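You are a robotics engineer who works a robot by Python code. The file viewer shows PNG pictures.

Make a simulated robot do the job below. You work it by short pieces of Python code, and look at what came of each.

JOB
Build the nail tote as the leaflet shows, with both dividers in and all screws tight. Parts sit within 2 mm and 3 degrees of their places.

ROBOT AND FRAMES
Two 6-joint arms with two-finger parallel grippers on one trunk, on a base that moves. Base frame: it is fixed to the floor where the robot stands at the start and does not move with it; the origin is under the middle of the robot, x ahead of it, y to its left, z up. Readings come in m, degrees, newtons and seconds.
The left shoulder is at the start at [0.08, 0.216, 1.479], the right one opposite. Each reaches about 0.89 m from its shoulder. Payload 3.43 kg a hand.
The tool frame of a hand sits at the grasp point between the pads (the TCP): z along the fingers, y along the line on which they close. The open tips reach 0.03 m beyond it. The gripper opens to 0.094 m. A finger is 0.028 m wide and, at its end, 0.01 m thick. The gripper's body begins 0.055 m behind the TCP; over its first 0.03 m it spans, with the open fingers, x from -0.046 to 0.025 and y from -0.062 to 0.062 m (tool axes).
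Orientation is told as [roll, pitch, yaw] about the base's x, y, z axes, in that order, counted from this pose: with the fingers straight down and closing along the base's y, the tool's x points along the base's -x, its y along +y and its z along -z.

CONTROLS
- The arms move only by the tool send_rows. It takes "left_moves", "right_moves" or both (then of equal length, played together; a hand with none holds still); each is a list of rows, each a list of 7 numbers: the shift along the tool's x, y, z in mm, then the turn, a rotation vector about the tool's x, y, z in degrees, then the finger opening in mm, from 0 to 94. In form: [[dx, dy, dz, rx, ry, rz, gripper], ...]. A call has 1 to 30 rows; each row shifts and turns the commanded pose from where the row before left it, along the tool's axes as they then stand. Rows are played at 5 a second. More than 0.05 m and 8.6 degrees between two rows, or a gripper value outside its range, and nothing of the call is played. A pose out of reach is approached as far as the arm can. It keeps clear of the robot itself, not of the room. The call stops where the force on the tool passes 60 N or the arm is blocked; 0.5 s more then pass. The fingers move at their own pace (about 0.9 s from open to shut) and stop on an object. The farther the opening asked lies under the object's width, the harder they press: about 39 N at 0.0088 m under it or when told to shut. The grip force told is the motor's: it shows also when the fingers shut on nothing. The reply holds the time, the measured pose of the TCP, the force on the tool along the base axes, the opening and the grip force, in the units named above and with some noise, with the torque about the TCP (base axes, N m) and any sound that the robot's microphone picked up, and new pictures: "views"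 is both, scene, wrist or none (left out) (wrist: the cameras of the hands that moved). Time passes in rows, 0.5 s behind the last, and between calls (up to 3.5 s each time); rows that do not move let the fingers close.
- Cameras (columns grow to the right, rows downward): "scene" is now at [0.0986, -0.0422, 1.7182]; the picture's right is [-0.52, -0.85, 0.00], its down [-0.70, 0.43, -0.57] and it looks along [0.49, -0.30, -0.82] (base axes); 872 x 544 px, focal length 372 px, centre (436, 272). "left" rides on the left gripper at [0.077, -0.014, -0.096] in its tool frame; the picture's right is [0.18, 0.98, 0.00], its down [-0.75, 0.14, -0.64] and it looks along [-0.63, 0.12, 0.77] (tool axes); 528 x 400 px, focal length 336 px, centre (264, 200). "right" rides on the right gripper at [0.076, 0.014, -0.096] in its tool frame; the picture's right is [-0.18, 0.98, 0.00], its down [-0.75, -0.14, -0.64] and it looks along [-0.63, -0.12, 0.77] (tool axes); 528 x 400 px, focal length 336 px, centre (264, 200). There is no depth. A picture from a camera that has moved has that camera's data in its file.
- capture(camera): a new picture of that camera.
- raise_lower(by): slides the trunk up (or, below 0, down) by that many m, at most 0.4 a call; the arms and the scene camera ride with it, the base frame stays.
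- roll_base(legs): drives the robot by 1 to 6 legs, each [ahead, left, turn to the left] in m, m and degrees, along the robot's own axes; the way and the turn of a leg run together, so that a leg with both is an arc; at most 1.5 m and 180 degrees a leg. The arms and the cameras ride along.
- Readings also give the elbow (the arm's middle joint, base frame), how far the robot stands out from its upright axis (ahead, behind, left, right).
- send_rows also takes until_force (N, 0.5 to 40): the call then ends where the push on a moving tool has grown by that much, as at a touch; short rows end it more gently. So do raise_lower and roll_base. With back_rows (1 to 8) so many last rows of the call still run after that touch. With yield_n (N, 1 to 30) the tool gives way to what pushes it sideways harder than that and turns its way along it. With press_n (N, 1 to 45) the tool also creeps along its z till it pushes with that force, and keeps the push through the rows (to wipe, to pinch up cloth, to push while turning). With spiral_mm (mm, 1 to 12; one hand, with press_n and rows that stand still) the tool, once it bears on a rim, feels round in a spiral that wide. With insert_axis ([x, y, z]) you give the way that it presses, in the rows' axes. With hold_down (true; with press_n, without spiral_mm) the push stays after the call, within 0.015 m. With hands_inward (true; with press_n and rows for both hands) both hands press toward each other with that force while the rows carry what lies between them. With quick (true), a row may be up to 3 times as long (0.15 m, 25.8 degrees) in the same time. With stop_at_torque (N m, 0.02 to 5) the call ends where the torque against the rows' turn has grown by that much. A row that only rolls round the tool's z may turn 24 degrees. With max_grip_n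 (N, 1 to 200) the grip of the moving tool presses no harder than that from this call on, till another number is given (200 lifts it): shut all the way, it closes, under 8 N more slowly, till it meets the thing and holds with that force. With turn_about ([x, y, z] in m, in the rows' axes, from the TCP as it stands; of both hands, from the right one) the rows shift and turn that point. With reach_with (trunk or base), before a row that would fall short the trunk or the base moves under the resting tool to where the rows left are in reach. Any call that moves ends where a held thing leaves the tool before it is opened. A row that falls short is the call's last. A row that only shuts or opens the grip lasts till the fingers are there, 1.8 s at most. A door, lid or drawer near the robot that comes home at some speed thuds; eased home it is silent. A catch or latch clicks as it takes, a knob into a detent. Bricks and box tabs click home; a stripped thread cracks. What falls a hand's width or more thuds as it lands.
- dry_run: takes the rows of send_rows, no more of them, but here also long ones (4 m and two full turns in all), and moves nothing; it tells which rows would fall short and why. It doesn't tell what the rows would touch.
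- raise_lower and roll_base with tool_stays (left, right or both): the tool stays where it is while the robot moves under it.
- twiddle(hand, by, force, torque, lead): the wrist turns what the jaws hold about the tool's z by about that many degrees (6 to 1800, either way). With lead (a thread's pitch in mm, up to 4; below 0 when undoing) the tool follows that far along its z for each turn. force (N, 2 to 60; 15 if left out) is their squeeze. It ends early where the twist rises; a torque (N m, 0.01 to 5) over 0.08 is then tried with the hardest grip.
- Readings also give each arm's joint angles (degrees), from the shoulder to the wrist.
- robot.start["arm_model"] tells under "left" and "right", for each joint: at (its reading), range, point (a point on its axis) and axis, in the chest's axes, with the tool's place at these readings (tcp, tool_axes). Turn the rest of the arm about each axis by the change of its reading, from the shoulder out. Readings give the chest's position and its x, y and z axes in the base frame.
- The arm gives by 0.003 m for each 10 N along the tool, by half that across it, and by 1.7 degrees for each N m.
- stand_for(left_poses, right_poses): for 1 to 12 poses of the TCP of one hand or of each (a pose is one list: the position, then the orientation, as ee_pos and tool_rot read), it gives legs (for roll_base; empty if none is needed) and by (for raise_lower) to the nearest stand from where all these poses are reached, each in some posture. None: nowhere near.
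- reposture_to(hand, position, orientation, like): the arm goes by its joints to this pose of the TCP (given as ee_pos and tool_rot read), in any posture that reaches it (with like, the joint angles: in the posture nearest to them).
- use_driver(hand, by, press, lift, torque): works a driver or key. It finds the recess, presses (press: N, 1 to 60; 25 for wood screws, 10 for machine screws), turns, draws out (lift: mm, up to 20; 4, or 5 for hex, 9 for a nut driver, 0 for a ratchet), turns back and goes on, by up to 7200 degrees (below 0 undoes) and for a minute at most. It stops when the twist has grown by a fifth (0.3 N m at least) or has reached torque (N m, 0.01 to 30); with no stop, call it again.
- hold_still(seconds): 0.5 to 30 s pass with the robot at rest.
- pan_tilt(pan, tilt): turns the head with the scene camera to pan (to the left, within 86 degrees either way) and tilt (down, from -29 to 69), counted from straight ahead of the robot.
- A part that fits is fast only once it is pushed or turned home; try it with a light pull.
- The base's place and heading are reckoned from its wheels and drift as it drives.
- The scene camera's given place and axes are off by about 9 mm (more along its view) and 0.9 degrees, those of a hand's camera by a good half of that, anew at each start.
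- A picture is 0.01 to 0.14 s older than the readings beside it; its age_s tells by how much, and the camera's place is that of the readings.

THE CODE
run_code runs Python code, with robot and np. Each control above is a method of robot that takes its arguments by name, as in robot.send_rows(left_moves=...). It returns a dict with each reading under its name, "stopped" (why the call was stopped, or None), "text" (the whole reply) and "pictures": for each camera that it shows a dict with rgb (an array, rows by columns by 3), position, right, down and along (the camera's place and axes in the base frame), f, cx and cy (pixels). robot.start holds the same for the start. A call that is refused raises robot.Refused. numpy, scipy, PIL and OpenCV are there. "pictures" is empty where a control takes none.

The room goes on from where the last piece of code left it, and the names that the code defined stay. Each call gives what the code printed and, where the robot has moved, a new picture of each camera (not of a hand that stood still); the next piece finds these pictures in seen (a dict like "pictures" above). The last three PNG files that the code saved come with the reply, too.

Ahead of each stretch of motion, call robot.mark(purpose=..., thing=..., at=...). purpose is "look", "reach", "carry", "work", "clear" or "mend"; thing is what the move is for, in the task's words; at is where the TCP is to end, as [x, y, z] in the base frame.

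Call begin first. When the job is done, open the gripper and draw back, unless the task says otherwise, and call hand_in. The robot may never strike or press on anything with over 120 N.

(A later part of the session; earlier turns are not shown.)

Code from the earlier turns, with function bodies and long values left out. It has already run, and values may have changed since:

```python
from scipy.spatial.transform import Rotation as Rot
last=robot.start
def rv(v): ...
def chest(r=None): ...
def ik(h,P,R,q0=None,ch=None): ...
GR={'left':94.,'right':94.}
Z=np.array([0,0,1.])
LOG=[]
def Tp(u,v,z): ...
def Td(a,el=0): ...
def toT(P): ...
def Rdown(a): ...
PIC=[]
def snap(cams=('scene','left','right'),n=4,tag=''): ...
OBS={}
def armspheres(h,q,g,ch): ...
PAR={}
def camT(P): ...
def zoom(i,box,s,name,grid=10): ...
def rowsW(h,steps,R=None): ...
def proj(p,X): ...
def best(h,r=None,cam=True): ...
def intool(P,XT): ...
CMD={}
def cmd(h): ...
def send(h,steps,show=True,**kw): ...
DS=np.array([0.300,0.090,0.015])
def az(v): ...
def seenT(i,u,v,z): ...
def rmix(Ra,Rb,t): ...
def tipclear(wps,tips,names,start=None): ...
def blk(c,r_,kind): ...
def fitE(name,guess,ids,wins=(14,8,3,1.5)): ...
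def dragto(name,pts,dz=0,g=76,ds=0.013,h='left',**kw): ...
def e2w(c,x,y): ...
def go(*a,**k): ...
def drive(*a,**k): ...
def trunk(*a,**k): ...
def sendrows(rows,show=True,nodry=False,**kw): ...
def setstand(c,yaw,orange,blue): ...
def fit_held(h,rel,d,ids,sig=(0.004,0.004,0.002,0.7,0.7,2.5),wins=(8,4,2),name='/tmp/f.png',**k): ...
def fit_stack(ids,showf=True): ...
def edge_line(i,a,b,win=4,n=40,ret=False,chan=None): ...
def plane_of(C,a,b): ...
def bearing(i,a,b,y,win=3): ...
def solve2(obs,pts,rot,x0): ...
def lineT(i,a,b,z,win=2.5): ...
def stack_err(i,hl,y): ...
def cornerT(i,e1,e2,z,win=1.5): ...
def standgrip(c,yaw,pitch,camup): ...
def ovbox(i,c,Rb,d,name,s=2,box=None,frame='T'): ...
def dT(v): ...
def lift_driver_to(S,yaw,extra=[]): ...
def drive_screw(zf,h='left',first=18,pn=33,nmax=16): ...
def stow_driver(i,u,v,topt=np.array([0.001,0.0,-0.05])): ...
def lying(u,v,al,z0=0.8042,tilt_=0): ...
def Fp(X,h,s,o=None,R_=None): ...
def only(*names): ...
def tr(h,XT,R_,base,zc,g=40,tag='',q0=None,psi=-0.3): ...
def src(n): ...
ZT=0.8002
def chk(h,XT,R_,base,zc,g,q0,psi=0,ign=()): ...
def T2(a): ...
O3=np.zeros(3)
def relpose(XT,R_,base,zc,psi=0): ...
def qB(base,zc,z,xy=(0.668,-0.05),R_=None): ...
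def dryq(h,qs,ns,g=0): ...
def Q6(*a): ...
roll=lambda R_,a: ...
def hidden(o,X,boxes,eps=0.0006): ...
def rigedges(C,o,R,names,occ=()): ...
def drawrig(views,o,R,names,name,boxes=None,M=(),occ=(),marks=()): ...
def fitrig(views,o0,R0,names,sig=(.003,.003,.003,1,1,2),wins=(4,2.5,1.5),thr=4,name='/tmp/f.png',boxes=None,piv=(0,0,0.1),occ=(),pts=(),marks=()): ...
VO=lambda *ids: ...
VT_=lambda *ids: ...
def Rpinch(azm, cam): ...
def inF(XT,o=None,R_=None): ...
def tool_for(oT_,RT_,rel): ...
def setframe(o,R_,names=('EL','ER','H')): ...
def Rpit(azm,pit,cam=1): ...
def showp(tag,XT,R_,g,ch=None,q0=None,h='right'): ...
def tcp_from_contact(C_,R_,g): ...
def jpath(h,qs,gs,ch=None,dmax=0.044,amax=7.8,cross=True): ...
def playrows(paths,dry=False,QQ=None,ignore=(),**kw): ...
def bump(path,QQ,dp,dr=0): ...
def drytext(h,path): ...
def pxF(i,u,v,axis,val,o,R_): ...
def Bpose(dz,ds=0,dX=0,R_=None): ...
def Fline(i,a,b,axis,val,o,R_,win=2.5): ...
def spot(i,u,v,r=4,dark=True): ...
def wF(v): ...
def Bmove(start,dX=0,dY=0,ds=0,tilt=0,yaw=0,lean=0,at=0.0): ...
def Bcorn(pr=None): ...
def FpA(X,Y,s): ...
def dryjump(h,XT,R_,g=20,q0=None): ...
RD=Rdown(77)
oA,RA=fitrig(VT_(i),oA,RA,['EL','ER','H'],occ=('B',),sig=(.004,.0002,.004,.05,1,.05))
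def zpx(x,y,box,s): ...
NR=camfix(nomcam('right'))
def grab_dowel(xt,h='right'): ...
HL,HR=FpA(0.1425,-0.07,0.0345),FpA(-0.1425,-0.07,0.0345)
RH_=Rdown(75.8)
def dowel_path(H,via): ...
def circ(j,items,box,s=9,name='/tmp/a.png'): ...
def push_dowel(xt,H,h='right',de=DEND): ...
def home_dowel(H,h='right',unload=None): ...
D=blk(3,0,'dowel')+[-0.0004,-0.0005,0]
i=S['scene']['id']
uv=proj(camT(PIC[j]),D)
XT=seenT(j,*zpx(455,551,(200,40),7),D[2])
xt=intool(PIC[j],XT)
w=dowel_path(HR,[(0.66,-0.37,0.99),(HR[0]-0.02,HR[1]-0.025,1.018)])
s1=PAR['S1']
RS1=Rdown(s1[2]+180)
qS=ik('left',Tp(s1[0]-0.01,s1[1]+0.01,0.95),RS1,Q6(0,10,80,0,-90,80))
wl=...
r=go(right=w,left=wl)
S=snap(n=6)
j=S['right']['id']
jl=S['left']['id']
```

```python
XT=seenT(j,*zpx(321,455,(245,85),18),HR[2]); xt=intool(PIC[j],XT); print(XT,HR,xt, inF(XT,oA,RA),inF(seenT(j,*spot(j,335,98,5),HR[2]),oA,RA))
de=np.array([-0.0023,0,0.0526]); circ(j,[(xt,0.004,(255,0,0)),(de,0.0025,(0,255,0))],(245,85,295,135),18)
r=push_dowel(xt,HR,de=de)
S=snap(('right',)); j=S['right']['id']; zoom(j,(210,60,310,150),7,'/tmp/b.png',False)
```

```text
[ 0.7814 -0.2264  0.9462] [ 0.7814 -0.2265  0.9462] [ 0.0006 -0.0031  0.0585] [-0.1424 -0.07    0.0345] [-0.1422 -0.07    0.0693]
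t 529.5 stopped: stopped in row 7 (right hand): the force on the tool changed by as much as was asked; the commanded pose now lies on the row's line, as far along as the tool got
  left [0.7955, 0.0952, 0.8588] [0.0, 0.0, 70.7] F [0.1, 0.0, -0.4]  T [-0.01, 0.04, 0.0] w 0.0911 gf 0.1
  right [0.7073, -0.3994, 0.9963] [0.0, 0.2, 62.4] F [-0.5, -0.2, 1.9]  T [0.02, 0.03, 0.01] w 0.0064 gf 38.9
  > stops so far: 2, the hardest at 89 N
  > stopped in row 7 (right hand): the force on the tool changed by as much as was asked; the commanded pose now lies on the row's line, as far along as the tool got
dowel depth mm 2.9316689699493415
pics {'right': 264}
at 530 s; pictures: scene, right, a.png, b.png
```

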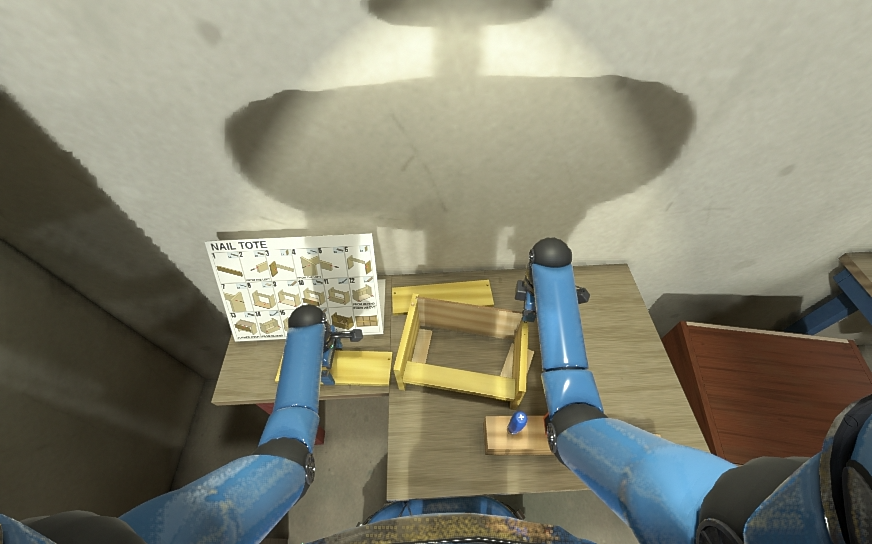

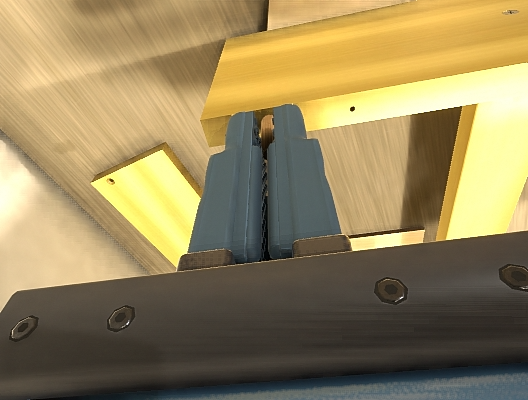

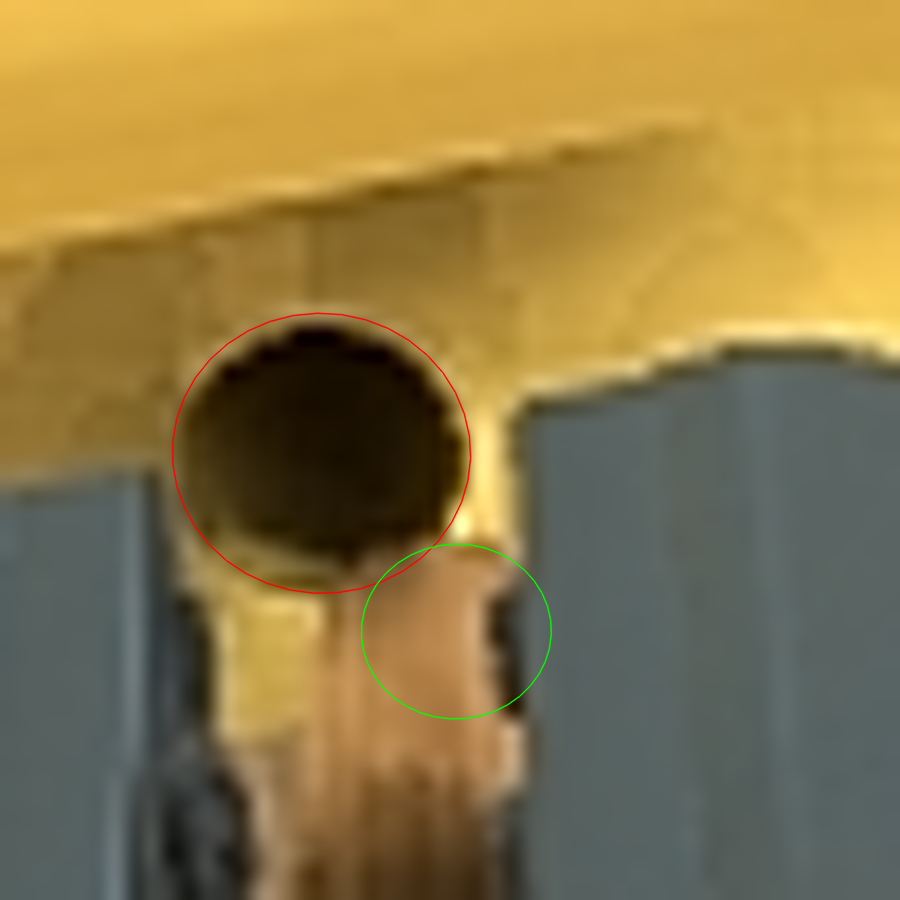

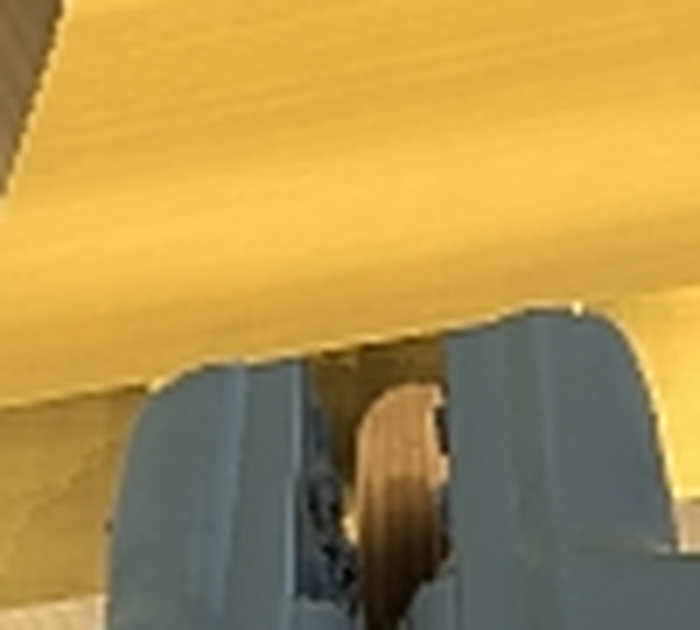

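```python
def hole_from_pilot(j,u,v,z):
    Xp=seenT(j,*spot(j,u,v,5),z); Xh=Xp-RA[:,2]*0.0347; return intool(PIC[j],Xh)
xh=hole_from_pilot(j,352,108,HR[2]); print(xh)
circ(j,[(xh,0.004,(255,0,0)),(de,0.0025,(0,255,0))],(245,95,295,145),18)
xh0=hole_from_pilot(257,348,111,HL[2]); print(xh0)
circ(257,[(xh0,0.004,(255,0,0))],(245,95,295,145),18,'/tmp/b.png')
```

```text
[-0.0018  0.0029  0.0489]
[0.0006 0.     0.0423]
at 530 s; pictures: a.png, b.png
```

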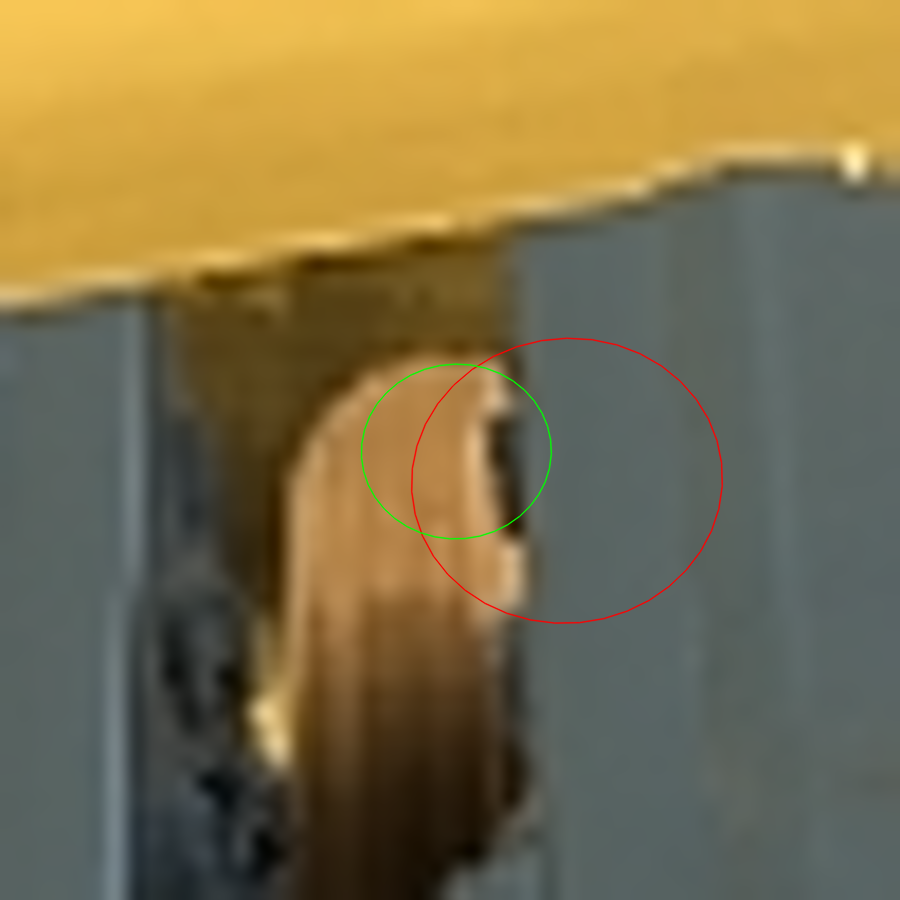

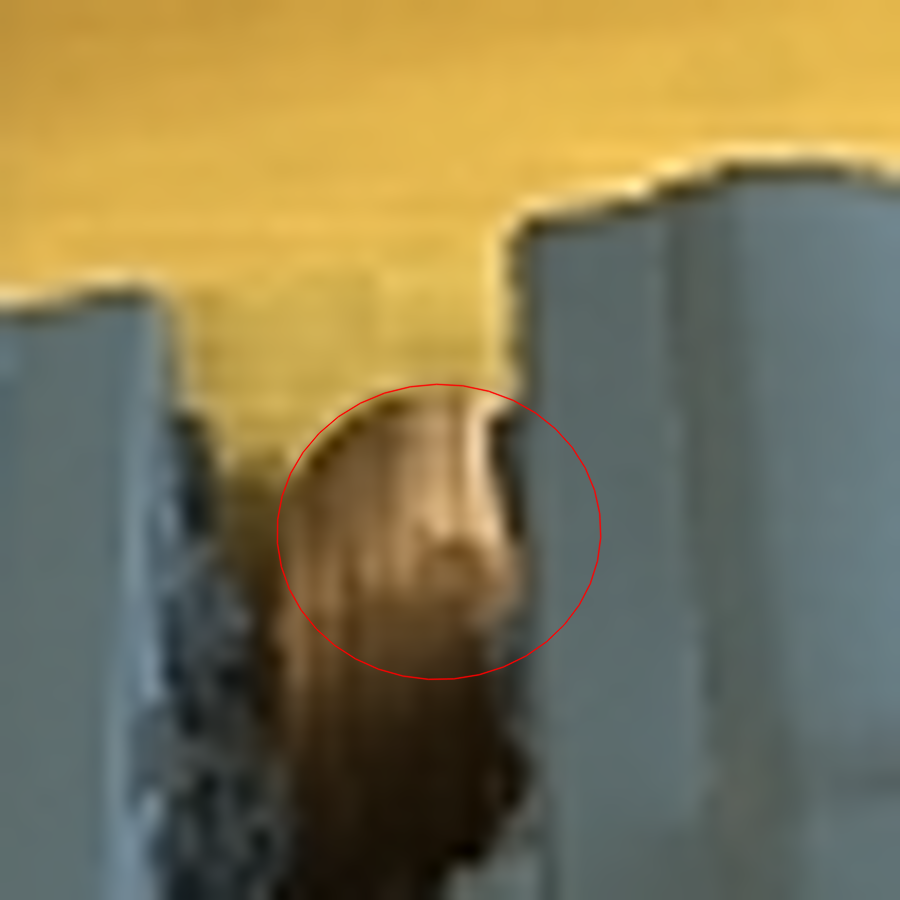

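```python
p,R=cmd('right')
robot.mark(purpose='mend',thing='dowel',at=list(map(float,Tp(HR[0],HR[1],HR[2]+0.05))))
r=send('right',[(Z*0.003+R@[0,0.001,0],O3,0),(R@[0.0002,0.0018,0],O3,0),(O3,O3,0)])
S=snap(('right',),n=6); j=S['right']['id']
xh=hole_from_pilot(j,*proj(camT(PIC[j]),FpA(-0.1423,-0.07,0.0693)),HR[2]); print(xh)
circ(j,[(xh,0.004,(255,0,0)),(de,0.0025,(0,255,0))],(245,95,295,145),18)
```

```text
t 530.3 stopped: None
  left [0.7951, 0.0954, 0.859] [0.0, 0.0, 70.7] F [0.0, -0.1, 0.8]  T [-0.01, 0.0, 0.0] w 0.0911 gf 0.0
  right [0.7031, -0.3961, 0.9973] [-0.1, 0.3, 62.2] F [0.2, 0.2, -0.3]  T [0.0, 0.04, 0.01] w 0.0064 gf 38.9
  > stops so far: 2, the hardest at 89 N
pics {'right': 265}
[-0.0016 -0.0004  0.0505]
at 530 s; pictures: scene, right, a.png
```

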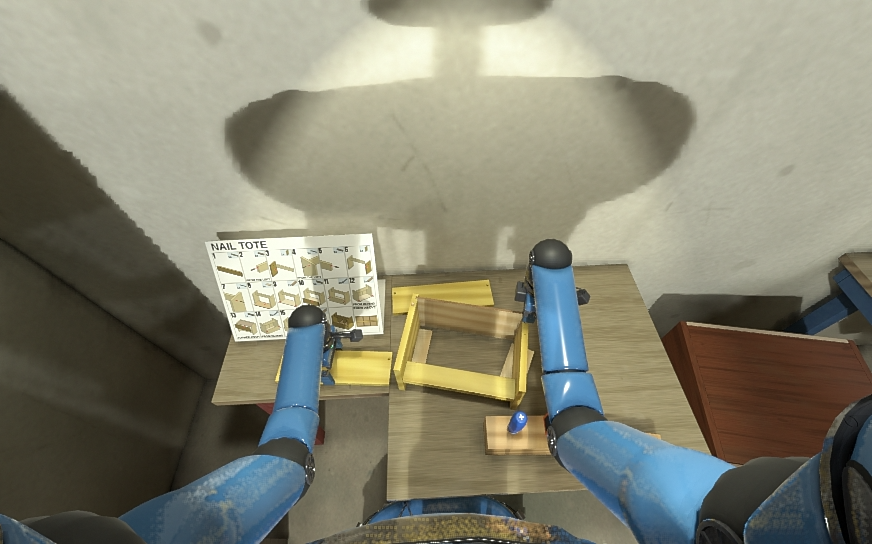

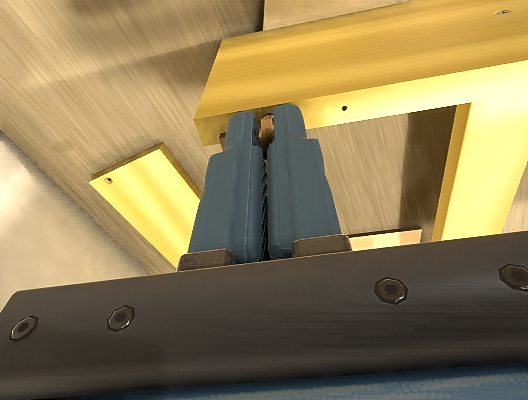

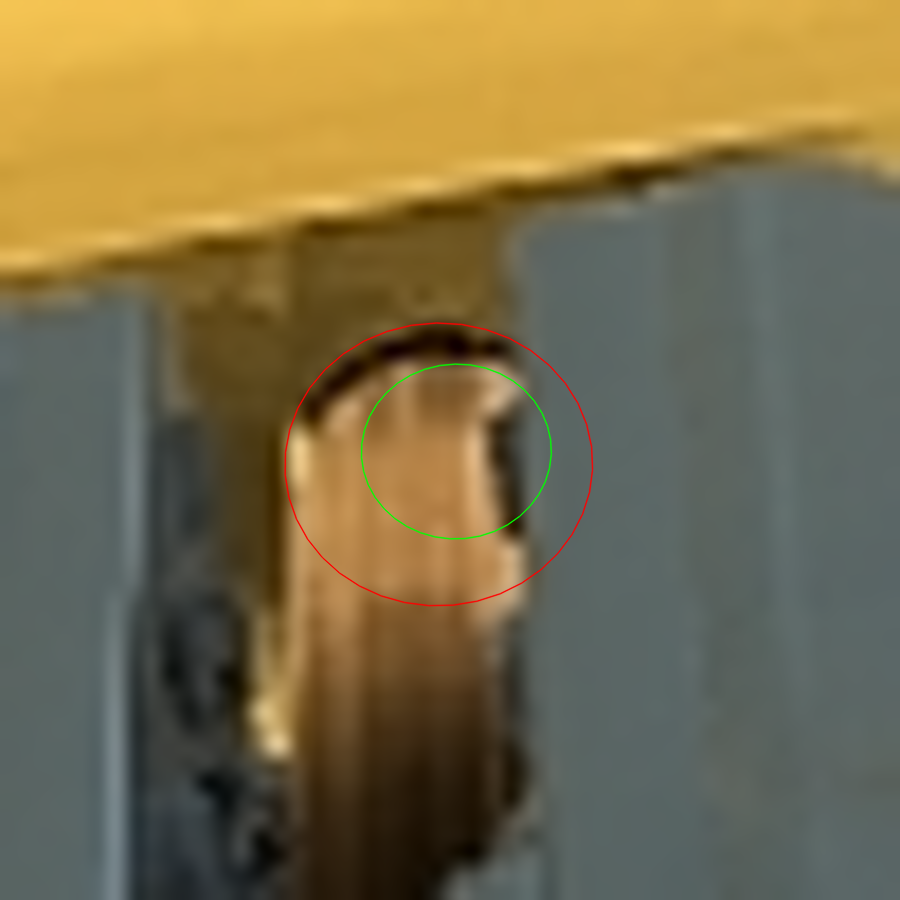

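```python
robot.mark(purpose='work',thing='dowel',at=list(map(float,Tp(HR[0],HR[1],HR[2]+0.039))))
r=send('right',[(-Z*0.003,O3,0)]*6,until_force=16)
z=(toT(best('right')[0])[2]-HR[2])*1000; print('above',z)
S=snap(('right',),n=6); j=S['right']['id']
xh=hole_from_pilot(j,*proj(camT(PIC[j]),FpA(-0.1423,-0.07,0.0693)),HR[2]); print(xh)
circ(j,[(xh,0.004,(255,0,0))],(245,95,295,145),18)
```

```text
t 531.9 stopped: None
  left [0.7947, 0.0938, 0.8594] [-0.1, 0.0, 70.7] F [-0.5, 0.9, -0.1]  T [0.02, 0.02, 0.0] w 0.0911 gf 0.1
  right [0.7036, -0.3981, 0.9877] [-0.4, 0.1, 62.3] F [-0.1, 1.0, 15.3]  T [0.05, 0.05, -0.03] w 0.0064 gf 38.8
  > stops so far: 2, the hardest at 89 N
above 41.169163031943626
pics {'right': 266}
[-0.0012  0.0002  0.0414]
at 532 s; pictures: scene, right, a.png
```

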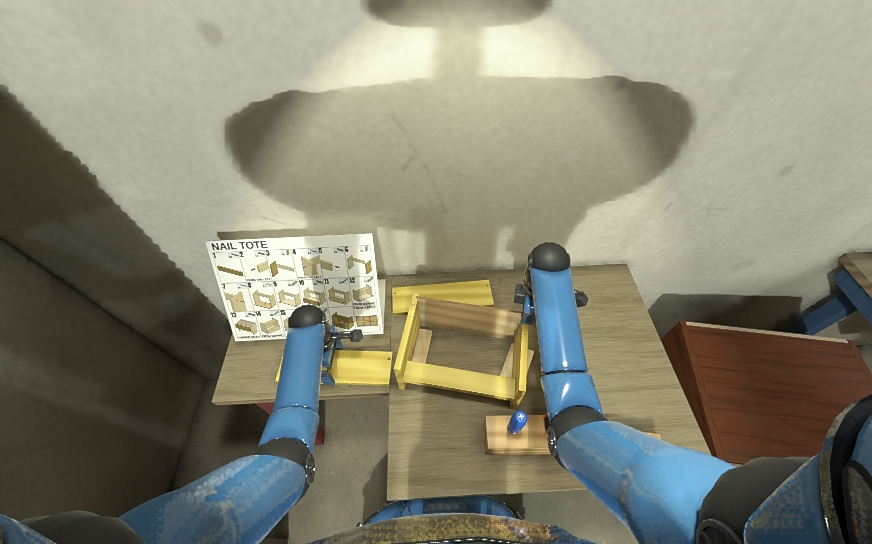

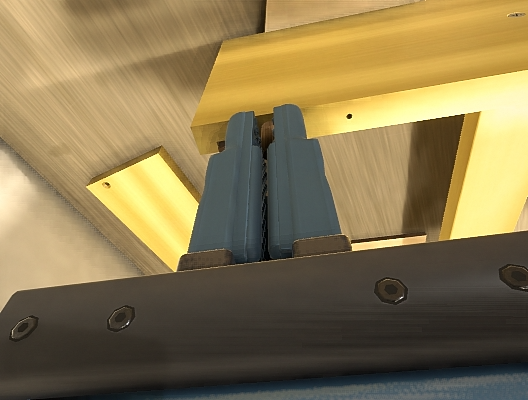

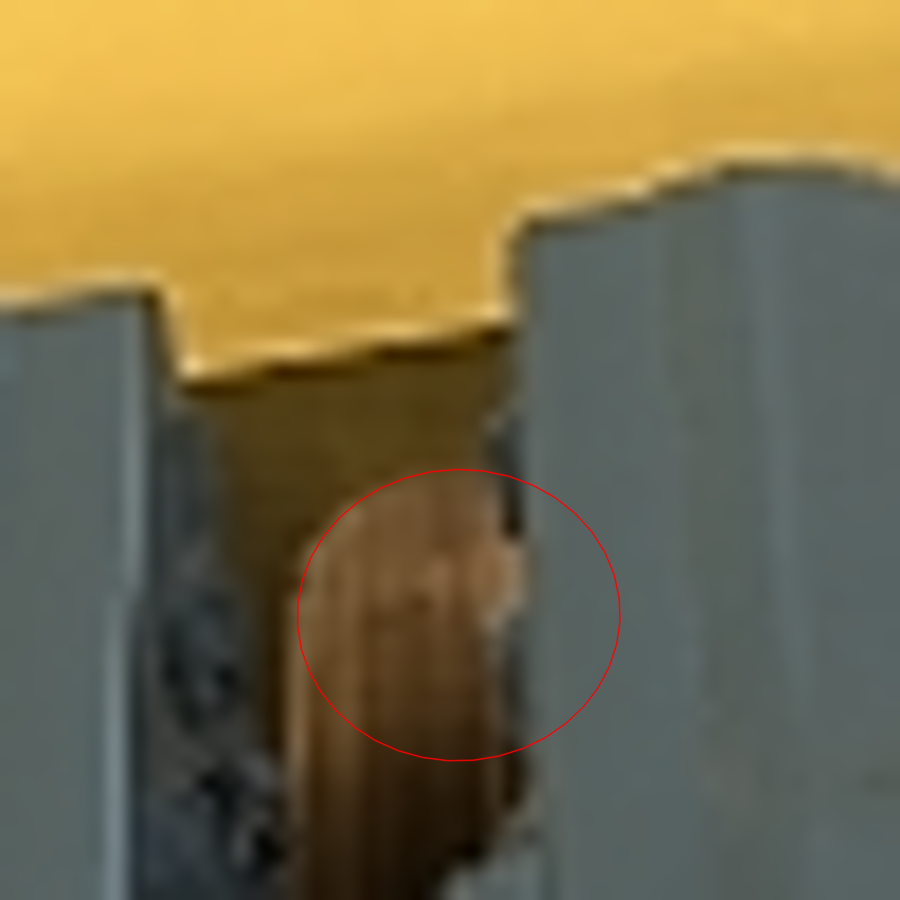

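```python
def home_dowel(H,h='right',lift=0.015):
    F=last[h+'_force'][2]
    send(h,[(Z*F*0.00055,O3,0),(O3,O3,15),(Z*lift,O3,15),(O3,O3,0)],show=False)
    print('above',(toT(best(h)[0])[2]-H[2])*1000,last[h+'_grip_width'])
    assert last[h+'_grip_width']<0.002
    for k in range(4):
        r=send(h,[(O3,O3,0)]*(14 if k==0 else 4),press_n=45,show=False); z=(toT(best(h)[0])[2]-H[2])*1000
        print(r['t'],'above',round(z,1),r[h+'_force'],r[h+'_wrist_torque'],r.get('heard'),r['stopped'])
        if r['stopped'] or r[h+'_force'][2]>40: break
    return r
r=home_dowel(HR,lift=0.017)
print(r['left_grip_width'],GR)
```

```text
above 58.130802683322045 0.0001
537.2 above 38.4 [-3.8, -2.3, 43.4] [-0.03, 0.14, 0.02] None None
0.0911 {'left': 94.0, 'right': 0.0}
at 537 s; pictures: scene, right
```

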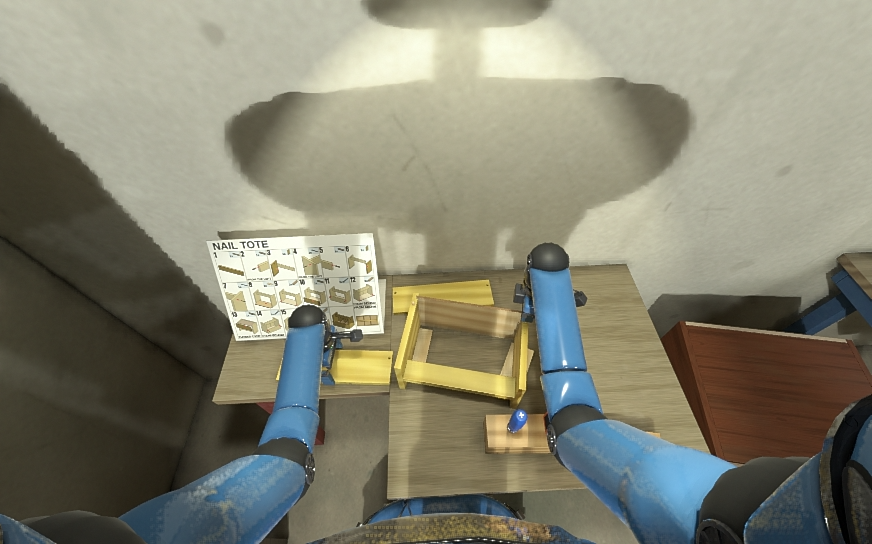

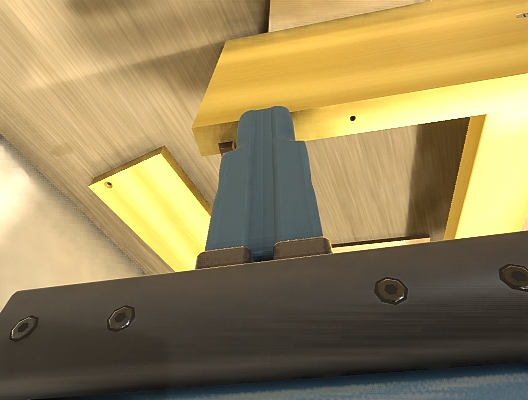

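```python
ws=[(l['left_grip_width'],l['t']) for l in LOG if 'left_grip_width' in l]; print(sorted(ws)[-8:])
ws=[(l['right_grip_width'],l['t']) for l in LOG if 'right_grip_width' in l]; print(sorted(ws)[-4:])
print([ (P['id'],P['read']['left_grip_width']) for P in PIC if P['read']['left_grip_width']>0.085][:60])
oS=np.array([s1[0],s1[1],ZT]); RS=rv([0,0,s1[2]])
print(Fline(jl,(154.5,10),(158,240),2,0.015,oS,RS,win=4),Fline(jl,(408,10),(302,270),2,0.015,oS,RS,win=5))
print(PAR['DS'] if 'DS' in PAR else DS)
```

```text
[(0.0933, 306.6), (0.0939, 365.9), (0.0941, 2.5), (0.0941, 5.5), (0.0941, 8.1), (0.0941, 9.7), (0.0941, 12.1), (0.0941, 13.8)]
[(0.0942, 18.7), (0.0942, 20.1), (0.0942, 22.3), (0.0942, 24.6)]
[(0, 0.0941), (1, 0.0941), (2, 0.0941), (3, 0.0941), (4, 0.0941), (5, 0.0941), (6, 0.0941), (7, 0.0941), (8, 0.0941), (9, 0.0941), (10, 0.0941), (11, 0.0941), (12, 0.0941), (13, 0.0941), (14, 0.0941), (15, 0.0941), (23, 0.0924), (24, 0.0924), (25, 0.0924), (26, 0.0921), (68, 0.092), (69, 0.092), (70, 0.092), (71, 0.0919), (72, 0.0919), (73, 0.0931), (74, 0.0931), (148, 0.0933), (149, 0.0933), (150, 0.0933), (151, 0.0932), (152, 0.0932), (153, 0.0932), (154, 0.0932), (181, 0.092), (182, 0.092), (261, 0.0911), (262, 0.0911), (263, 0.0911), (264, 0.0911), (265, 0.0911), (266, 0.0911)]
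(array([42.2, 45. , 15. ]), array([-81.7,  45.3,  15. ]), 0.13, 40) (array([ 59.2, -44.6,  15. ]), array([-92.5, -44.5,  15. ]), 0.06, 40)
[0.3   0.09  0.015]
at 537 s; pictures: none, as the robot has not moved
```

```python
pl,Rl=cmd('left'); pm,Rm=best('left')
xc=intool(PIC[jl],oS+RS@[0,0.0003,0.015]); print(xc, pm-pl)
robot.mark(purpose='clear',thing='dowel',at=list(map(float,Tp(*FpA(-0.175,-0.155,0.05)))))
Lrows=rowsW('left',[(O3,O3,86),(-Z*0.003,O3,86),(-Z*0.003,O3,94),(-Z*0.002,O3,94)],Rl)
Rrows=rowsW('right',[(Z*0.02,O3,0),(Z*0.022,O3,0),(Z*0.016-Td(75)*0.012+Td(165)*0.006,O3,30),(Z*0.008-Td(75)*0.018+Td(165)*0.009,O3,66)],best('right')[1])
r=sendrows({'left':Lrows,'right':Rrows}); CMD.pop('right',None)
S=snap(n=6); j=S['right']['id']; jl=S['left']['id']; i=S['scene']['id']
print(toT(best('right')[0]),inF(toT(best('right')[0]),oA,RA),toT(best('left')[0]))
```

```text
[-0.0007 -0.0005  0.0435] [0. 0. 0.]
t 539.0 stopped: None
  left [0.7951, 0.0948, 0.8512] [0.1, 0.1, 70.7] F [0.6, 0.2, -0.8]  T [-0.01, 0.02, 0.02] w 0.094 gf 0.1
  right [0.6773, -0.4171, 1.0304] [0.1, 0.1, 62.4] F [0.8, -0.3, 0.6]  T [0.01, -0.02, -0.01] w 0.0661 gf 0.0
  > stops so far: 2, the hardest at 89 N
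pics {'scene': 267, 'left': 268, 'right': 269}
[ 0.7595 -0.2524  1.0305] [-0.1729 -0.1543  0.0494] [0.7563 0.2724 0.8508]
at 539 s; pictures: scene, right, left
```

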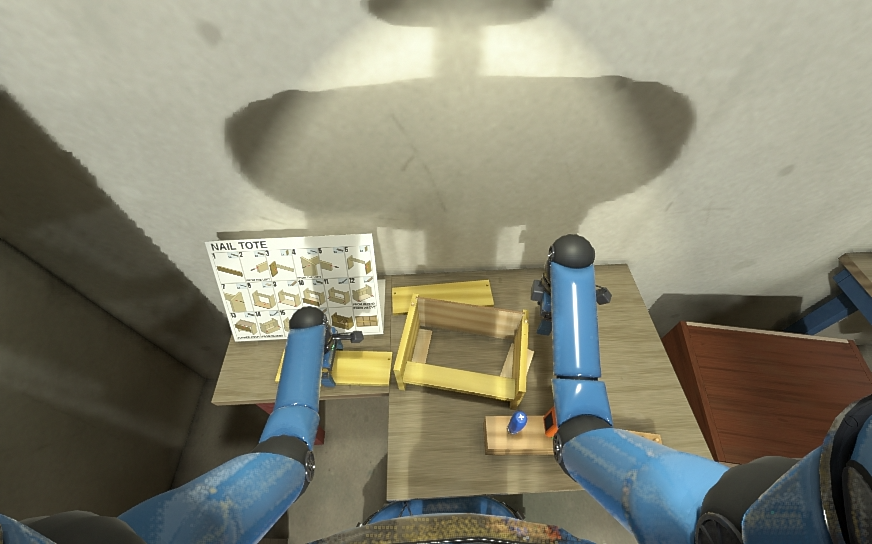

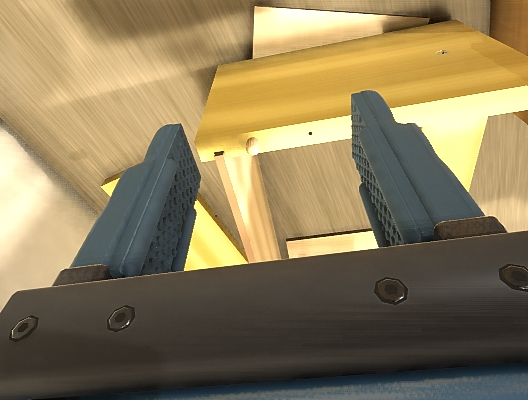

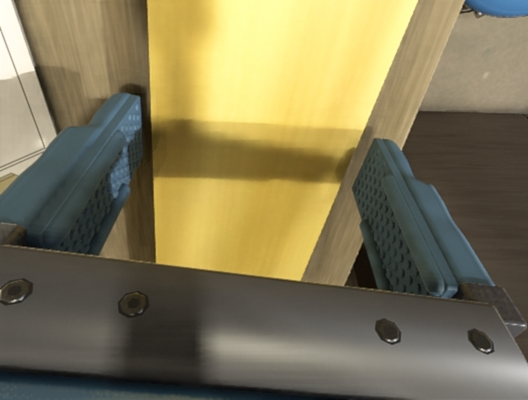

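```python
def Tline(j,a,b,z,win=3):
    A,B_,s_,n_=edge_line(j,a,b,win=win); return [(intool(PIC[j],seenT(j,*x,z))*1000).round(1) for x in (A,B_)],s_
print(Tline(jl,(147.5,10),(155,240),ZT+0.015,4),Tline(jl,(413,10),(305,270),ZT+0.015,5))
zoom(j,(190,110,330,190),9,'/tmp/a.png',False)
jR0=j
pil=seenT(j,*spot(j,310.5,133,4),0.9462); print('pilot',inF(pil,oA,RA))
```

```text
([array([ 42.7, -45.6,  36.1]), array([-74.2, -45.4,  36.1])], 0.09) ([array([59.6, 44.2, 36.4]), array([-84.1,  44.4,  36.4])], 0.07)
pilot [-0.1411 -0.07    0.0686]
at 539 s; pictures: a.png
```

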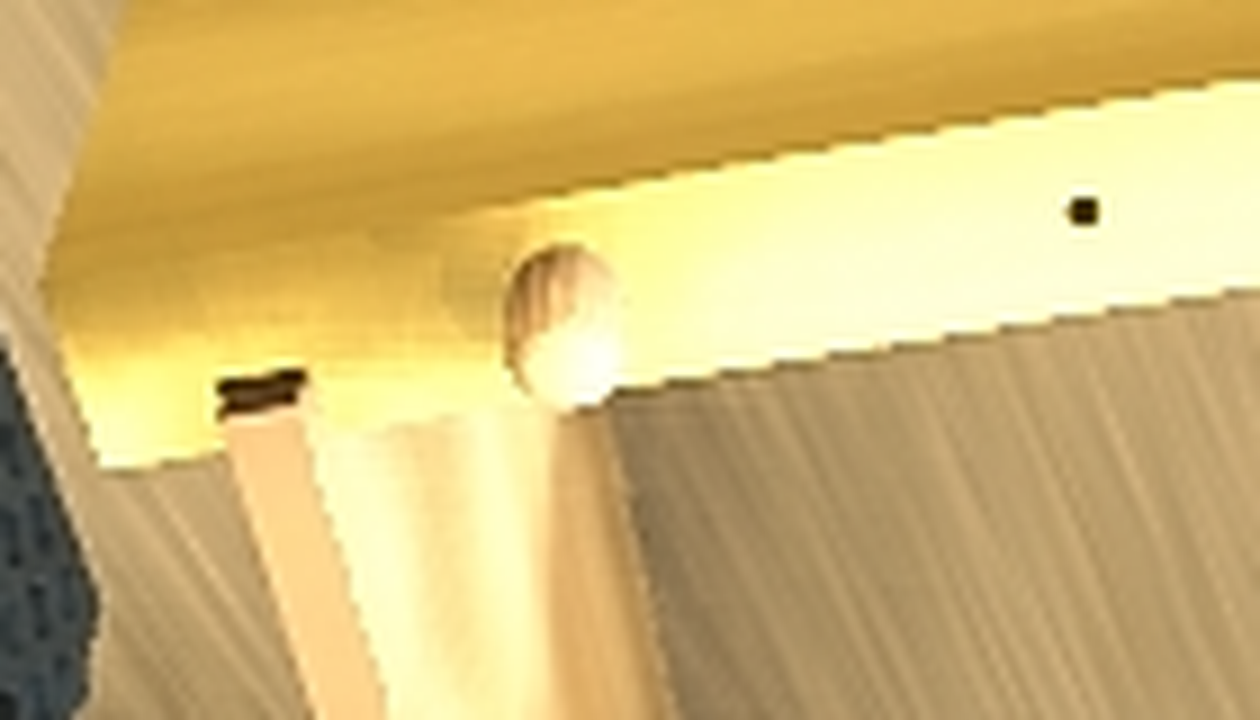

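```python
p,R=cmd('left')
robot.mark(purpose='reach',thing='first side',at=list(map(float,p-Z*0.0195)))
r=send('left',[(R@[0,-0.0005,0]-Z*0.004,O3,94),(-Z*0.005,O3,94),(-Z*0.006,O3,94),(-Z*0.0045,O3,94)],until_force=3)
print(toT(best('left')[0]))
if not r['stopped']: r=send('left',[(O3,O3,0)])
S=snap(('left','scene'),n=6); jl=S['left']['id']; i=S['scene']['id']
print(toT(best('left')[0]))
```

```text
t 540.2 stopped: None
  left [0.7965, 0.0944, 0.8315] [0.2, 0.1, 70.7] F [-0.4, -0.1, -0.2]  T [0.02, 0.0, -0.01] w 0.094 gf 0.2
  right [0.6774, -0.4169, 1.0302] [0.1, 0.1, 62.4] F [0.1, 0.4, 0.2]  T [0.01, -0.02, 0.01] w 0.0661 gf 0.0
  > stops so far: 2, the hardest at 89 N
[0.7565 0.2722 0.8305]
t 541.4 stopped: None
  left [0.7967, 0.0942, 0.8311] [0.1, 0.1, 70.7] F [0.0, -0.7, 0.3] [-0.15, 0.12, 0.13] T [-0.06, 0.04, 0.02] w 0.0895 gf 38.6
  right [0.6774, -0.417, 1.0301] [0.1, 0.1, 62.4] F [-1.2, -0.8, 0.3] [-0.08, 0.16, -0.06] T [0.0, 0.0, -0.01] w 0.0661 gf 0.1
  > stops so far: 2, the hardest at 89 N
pics {'left': 270, 'scene': 271}
[0.7569 0.2721 0.8301]
at 541 s; pictures: scene, left
```

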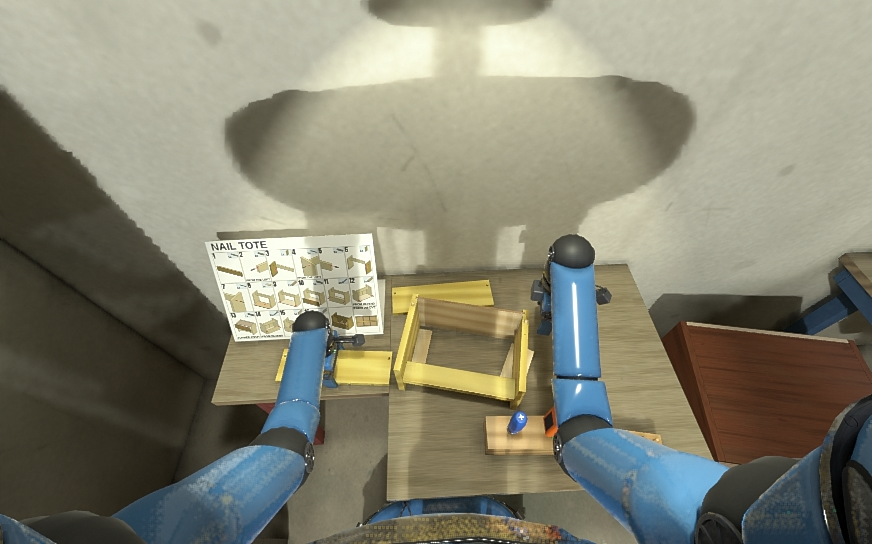

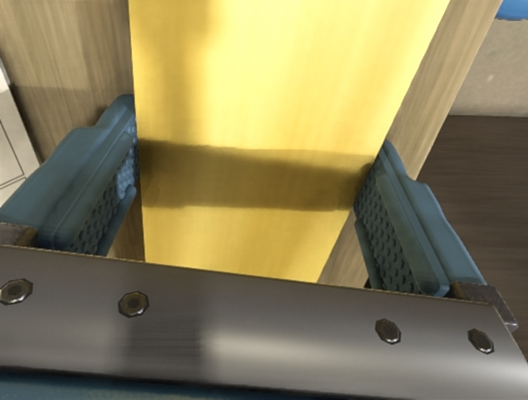

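```python
p,R=best('left'); s1n=fitE('Stmp',s1,[i],wins=(3,1.5)).copy(); print(s1n)
RSo=np.column_stack([Td(s1[2]),-Z,Td(s1[2]+90)]); cSo=Tp(s1[0],s1[1],ZT+0.0075)
cS=R.T@(cSo-p); print(cS); cS[1]=0; cS[2]=0.0232
Rs_=R.T@RSo; print(Rot.from_matrix(Rs_@np.round(Rs_).T).as_rotvec(degrees=True)); relS=(cS,np.round(Rs_)); print(relS)
def Spose(dz,o=None,R_=None,rel=None,Y=-0.0775):
    o=oA if o is None else o; R_=RA if R_ is None else R_
    return tool_for(o+R_@np.array([0,Y-dz,0.045]),R_,rel or relS)
Ps,Rs_=Spose(0.013); print(toT(Ps))
OBS.pop('S1',None)
a0=s1[2]+180; a1=az(-Rs_[:,0]); print(a0,a1)
w=[(p+Z*0.05+Td(90)*0.006,R,0),(Tp(0.735,0.285,0.985),R,0),(Tp(0.69,0.19,1.008),Rdown(a0-45),0),(Tp(0.70,0.08,1.008),Rdown(a0-110),0),(Tp(0.765,-0.02,1.008),Rdown(a0-170),0),(Ps+Z*0.012+Td(75)*0.008,Rs_,0),(Ps,Rs_,0)]
P_=go(left=w,dry=True)['left']
S_pts=[relS[0]+relS[1]@[x,y,z] for x in np.linspace(-0.15,0.15,11) for y in (-0.0075,0.0075) for z in (-0.045,0.045)]
for n in ('leaf','f_EL','f_ER','f_B','blue'): print(tipclear(P_[:-2],S_pts,[n],start=(p,R)))
SR_,_=armspheres('right',np.array(last['right_joint angles']),66,chest())
print('right hand',min((np.linalg.norm((P+np.array(S_pts)@R_.T)[:,None]-SR_[None,:,:3],axis=2)-SR_[:,3]).min() for P,R_,_ in P_))
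```

```text
rms 0.2
Stmp [  0.7564   0.2722 -95.385 ] +- [0.0009 0.0005 0.5454]
[  0.7564   0.2722 -95.385 ]
[0.0001 0.0008 0.0224]
[ 0.1337 -0.0562 -0.1684]
(array([0.0001, 0.    , 0.0232]), array([[ 1., -0., -0.],
       [-0., -0., -1.],
       [ 0.,  1., -0.]]))
[ 0.8059 -0.0859  0.9899]
84.19407939182774 -104.09665591956771
left rows 32 min margin 5.2 max step 10.4 end [-34.  40.   0.  48.   0. -88. -70.]
  near: {'ext': (0.021, 'finger', 0), 'leaf': (0.025, 'body', 0), 'f_B': (0.021, 'finger', 31)}
(np.float64(-0.005068384222002981), 'leaf', array([0.85 , 0.147, 0.992]))
(np.float64(0.016247422308643754), 'f_EL', array([0.707, 0.096, 0.962]))
(np.float64(0.029980649795803928), 'f_ER', array([ 0.729, -0.195,  0.974]))
(np.float64(0.023032275796479082), 'f_B', array([ 0.824, -0.143,  0.974]))
(np.float64(0.16984804942414056), 'blue', array([ 0.73 , -0.149,  0.991]))
right hand 0.026128499855519308
at 541 s; pictures: none, as the robot has not moved
```

```python
w=[(p+Z*0.05+Td(90)*0.006,R,0),(Tp(0.73,0.288,0.99),R,0),(Tp(0.675,0.19,1.01),Rdown(a0-42),0),(Tp(0.68,0.07,1.01),Rdown(a0-110),0),(Tp(0.765,-0.02,1.008),Rdown(a0-170),0),(Ps+Z*0.012+Td(75)*0.008,Rs_,0),(Ps,Rs_,0)]
P_=go(left=w,dry=True,speed=0.97)['left']
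tc=[tipclear(P_[:-2],S_pts,[n],start=(p,R)) for n in ('leaf','f_EL')]; print(tc)
assert min(t[0] for t in tc)>0.004 and len(P_)<=30
robot.mark(purpose='carry',thing='first side',at=list(map(float,Spose(0)[0])))
r=go(left=w,speed=0.97)
S=snap(n=8); j=S['right']['id']; jl=S['left']['id']; i=S['scene']['id']
zoom(i,(380,260,550,410),6,'/tmp/a.png',False); zoom(j,(170,100,370,260),6,'/tmp/b.png',False)
```

```text
left rows 28 min margin 4.5 max step 11.5 end [-34.  40.   0.  48.   0. -88. -70.]
  near: {'ext': (0.024, 'finger', 0), 'leaf': (0.024, 'body', 0), 'f_B': (0.021, 'finger', 27)}
every row is in reach
[(np.float64(0.011612952073731343), 'leaf', array([0.833, 0.139, 0.994])), (np.float64(0.020248561513092265), 'f_EL', array([0.701, 0.098, 0.966]))]
left rows 28 min margin 4.5 max step 11.5 end [-34.  40.   0.  48.   0. -88. -70.]
  near: {'ext': (0.024, 'finger', 0), 'leaf': (0.024, 'body', 0), 'f_B': (0.021, 'finger', 27)}
t 547.8 stopped: None
  left [0.7651, -0.2689, 0.9883] [-0.4, 0.1, -117.1] F [-0.1, 0.5, -1.7]  T [-0.02, -0.01, 0.0] w 0.0895 gf 39.0
  right [0.6775, -0.4167, 1.0292] [0.1, 0.1, 62.4] F [0.2, 0.4, -0.1]  T [-0.03, 0.0, 0.01] w 0.0661 gf 0.0
  > stops so far: 2, the hardest at 89 N
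   left T [ 0.8099 -0.0879  0.9878] err mm [ 3.5 -2.9 -2.1] deg 0.51
pics {'scene': 272, 'left': 273, 'right': 274}
at 548 s; pictures: scene, left, a.png, b.png
```

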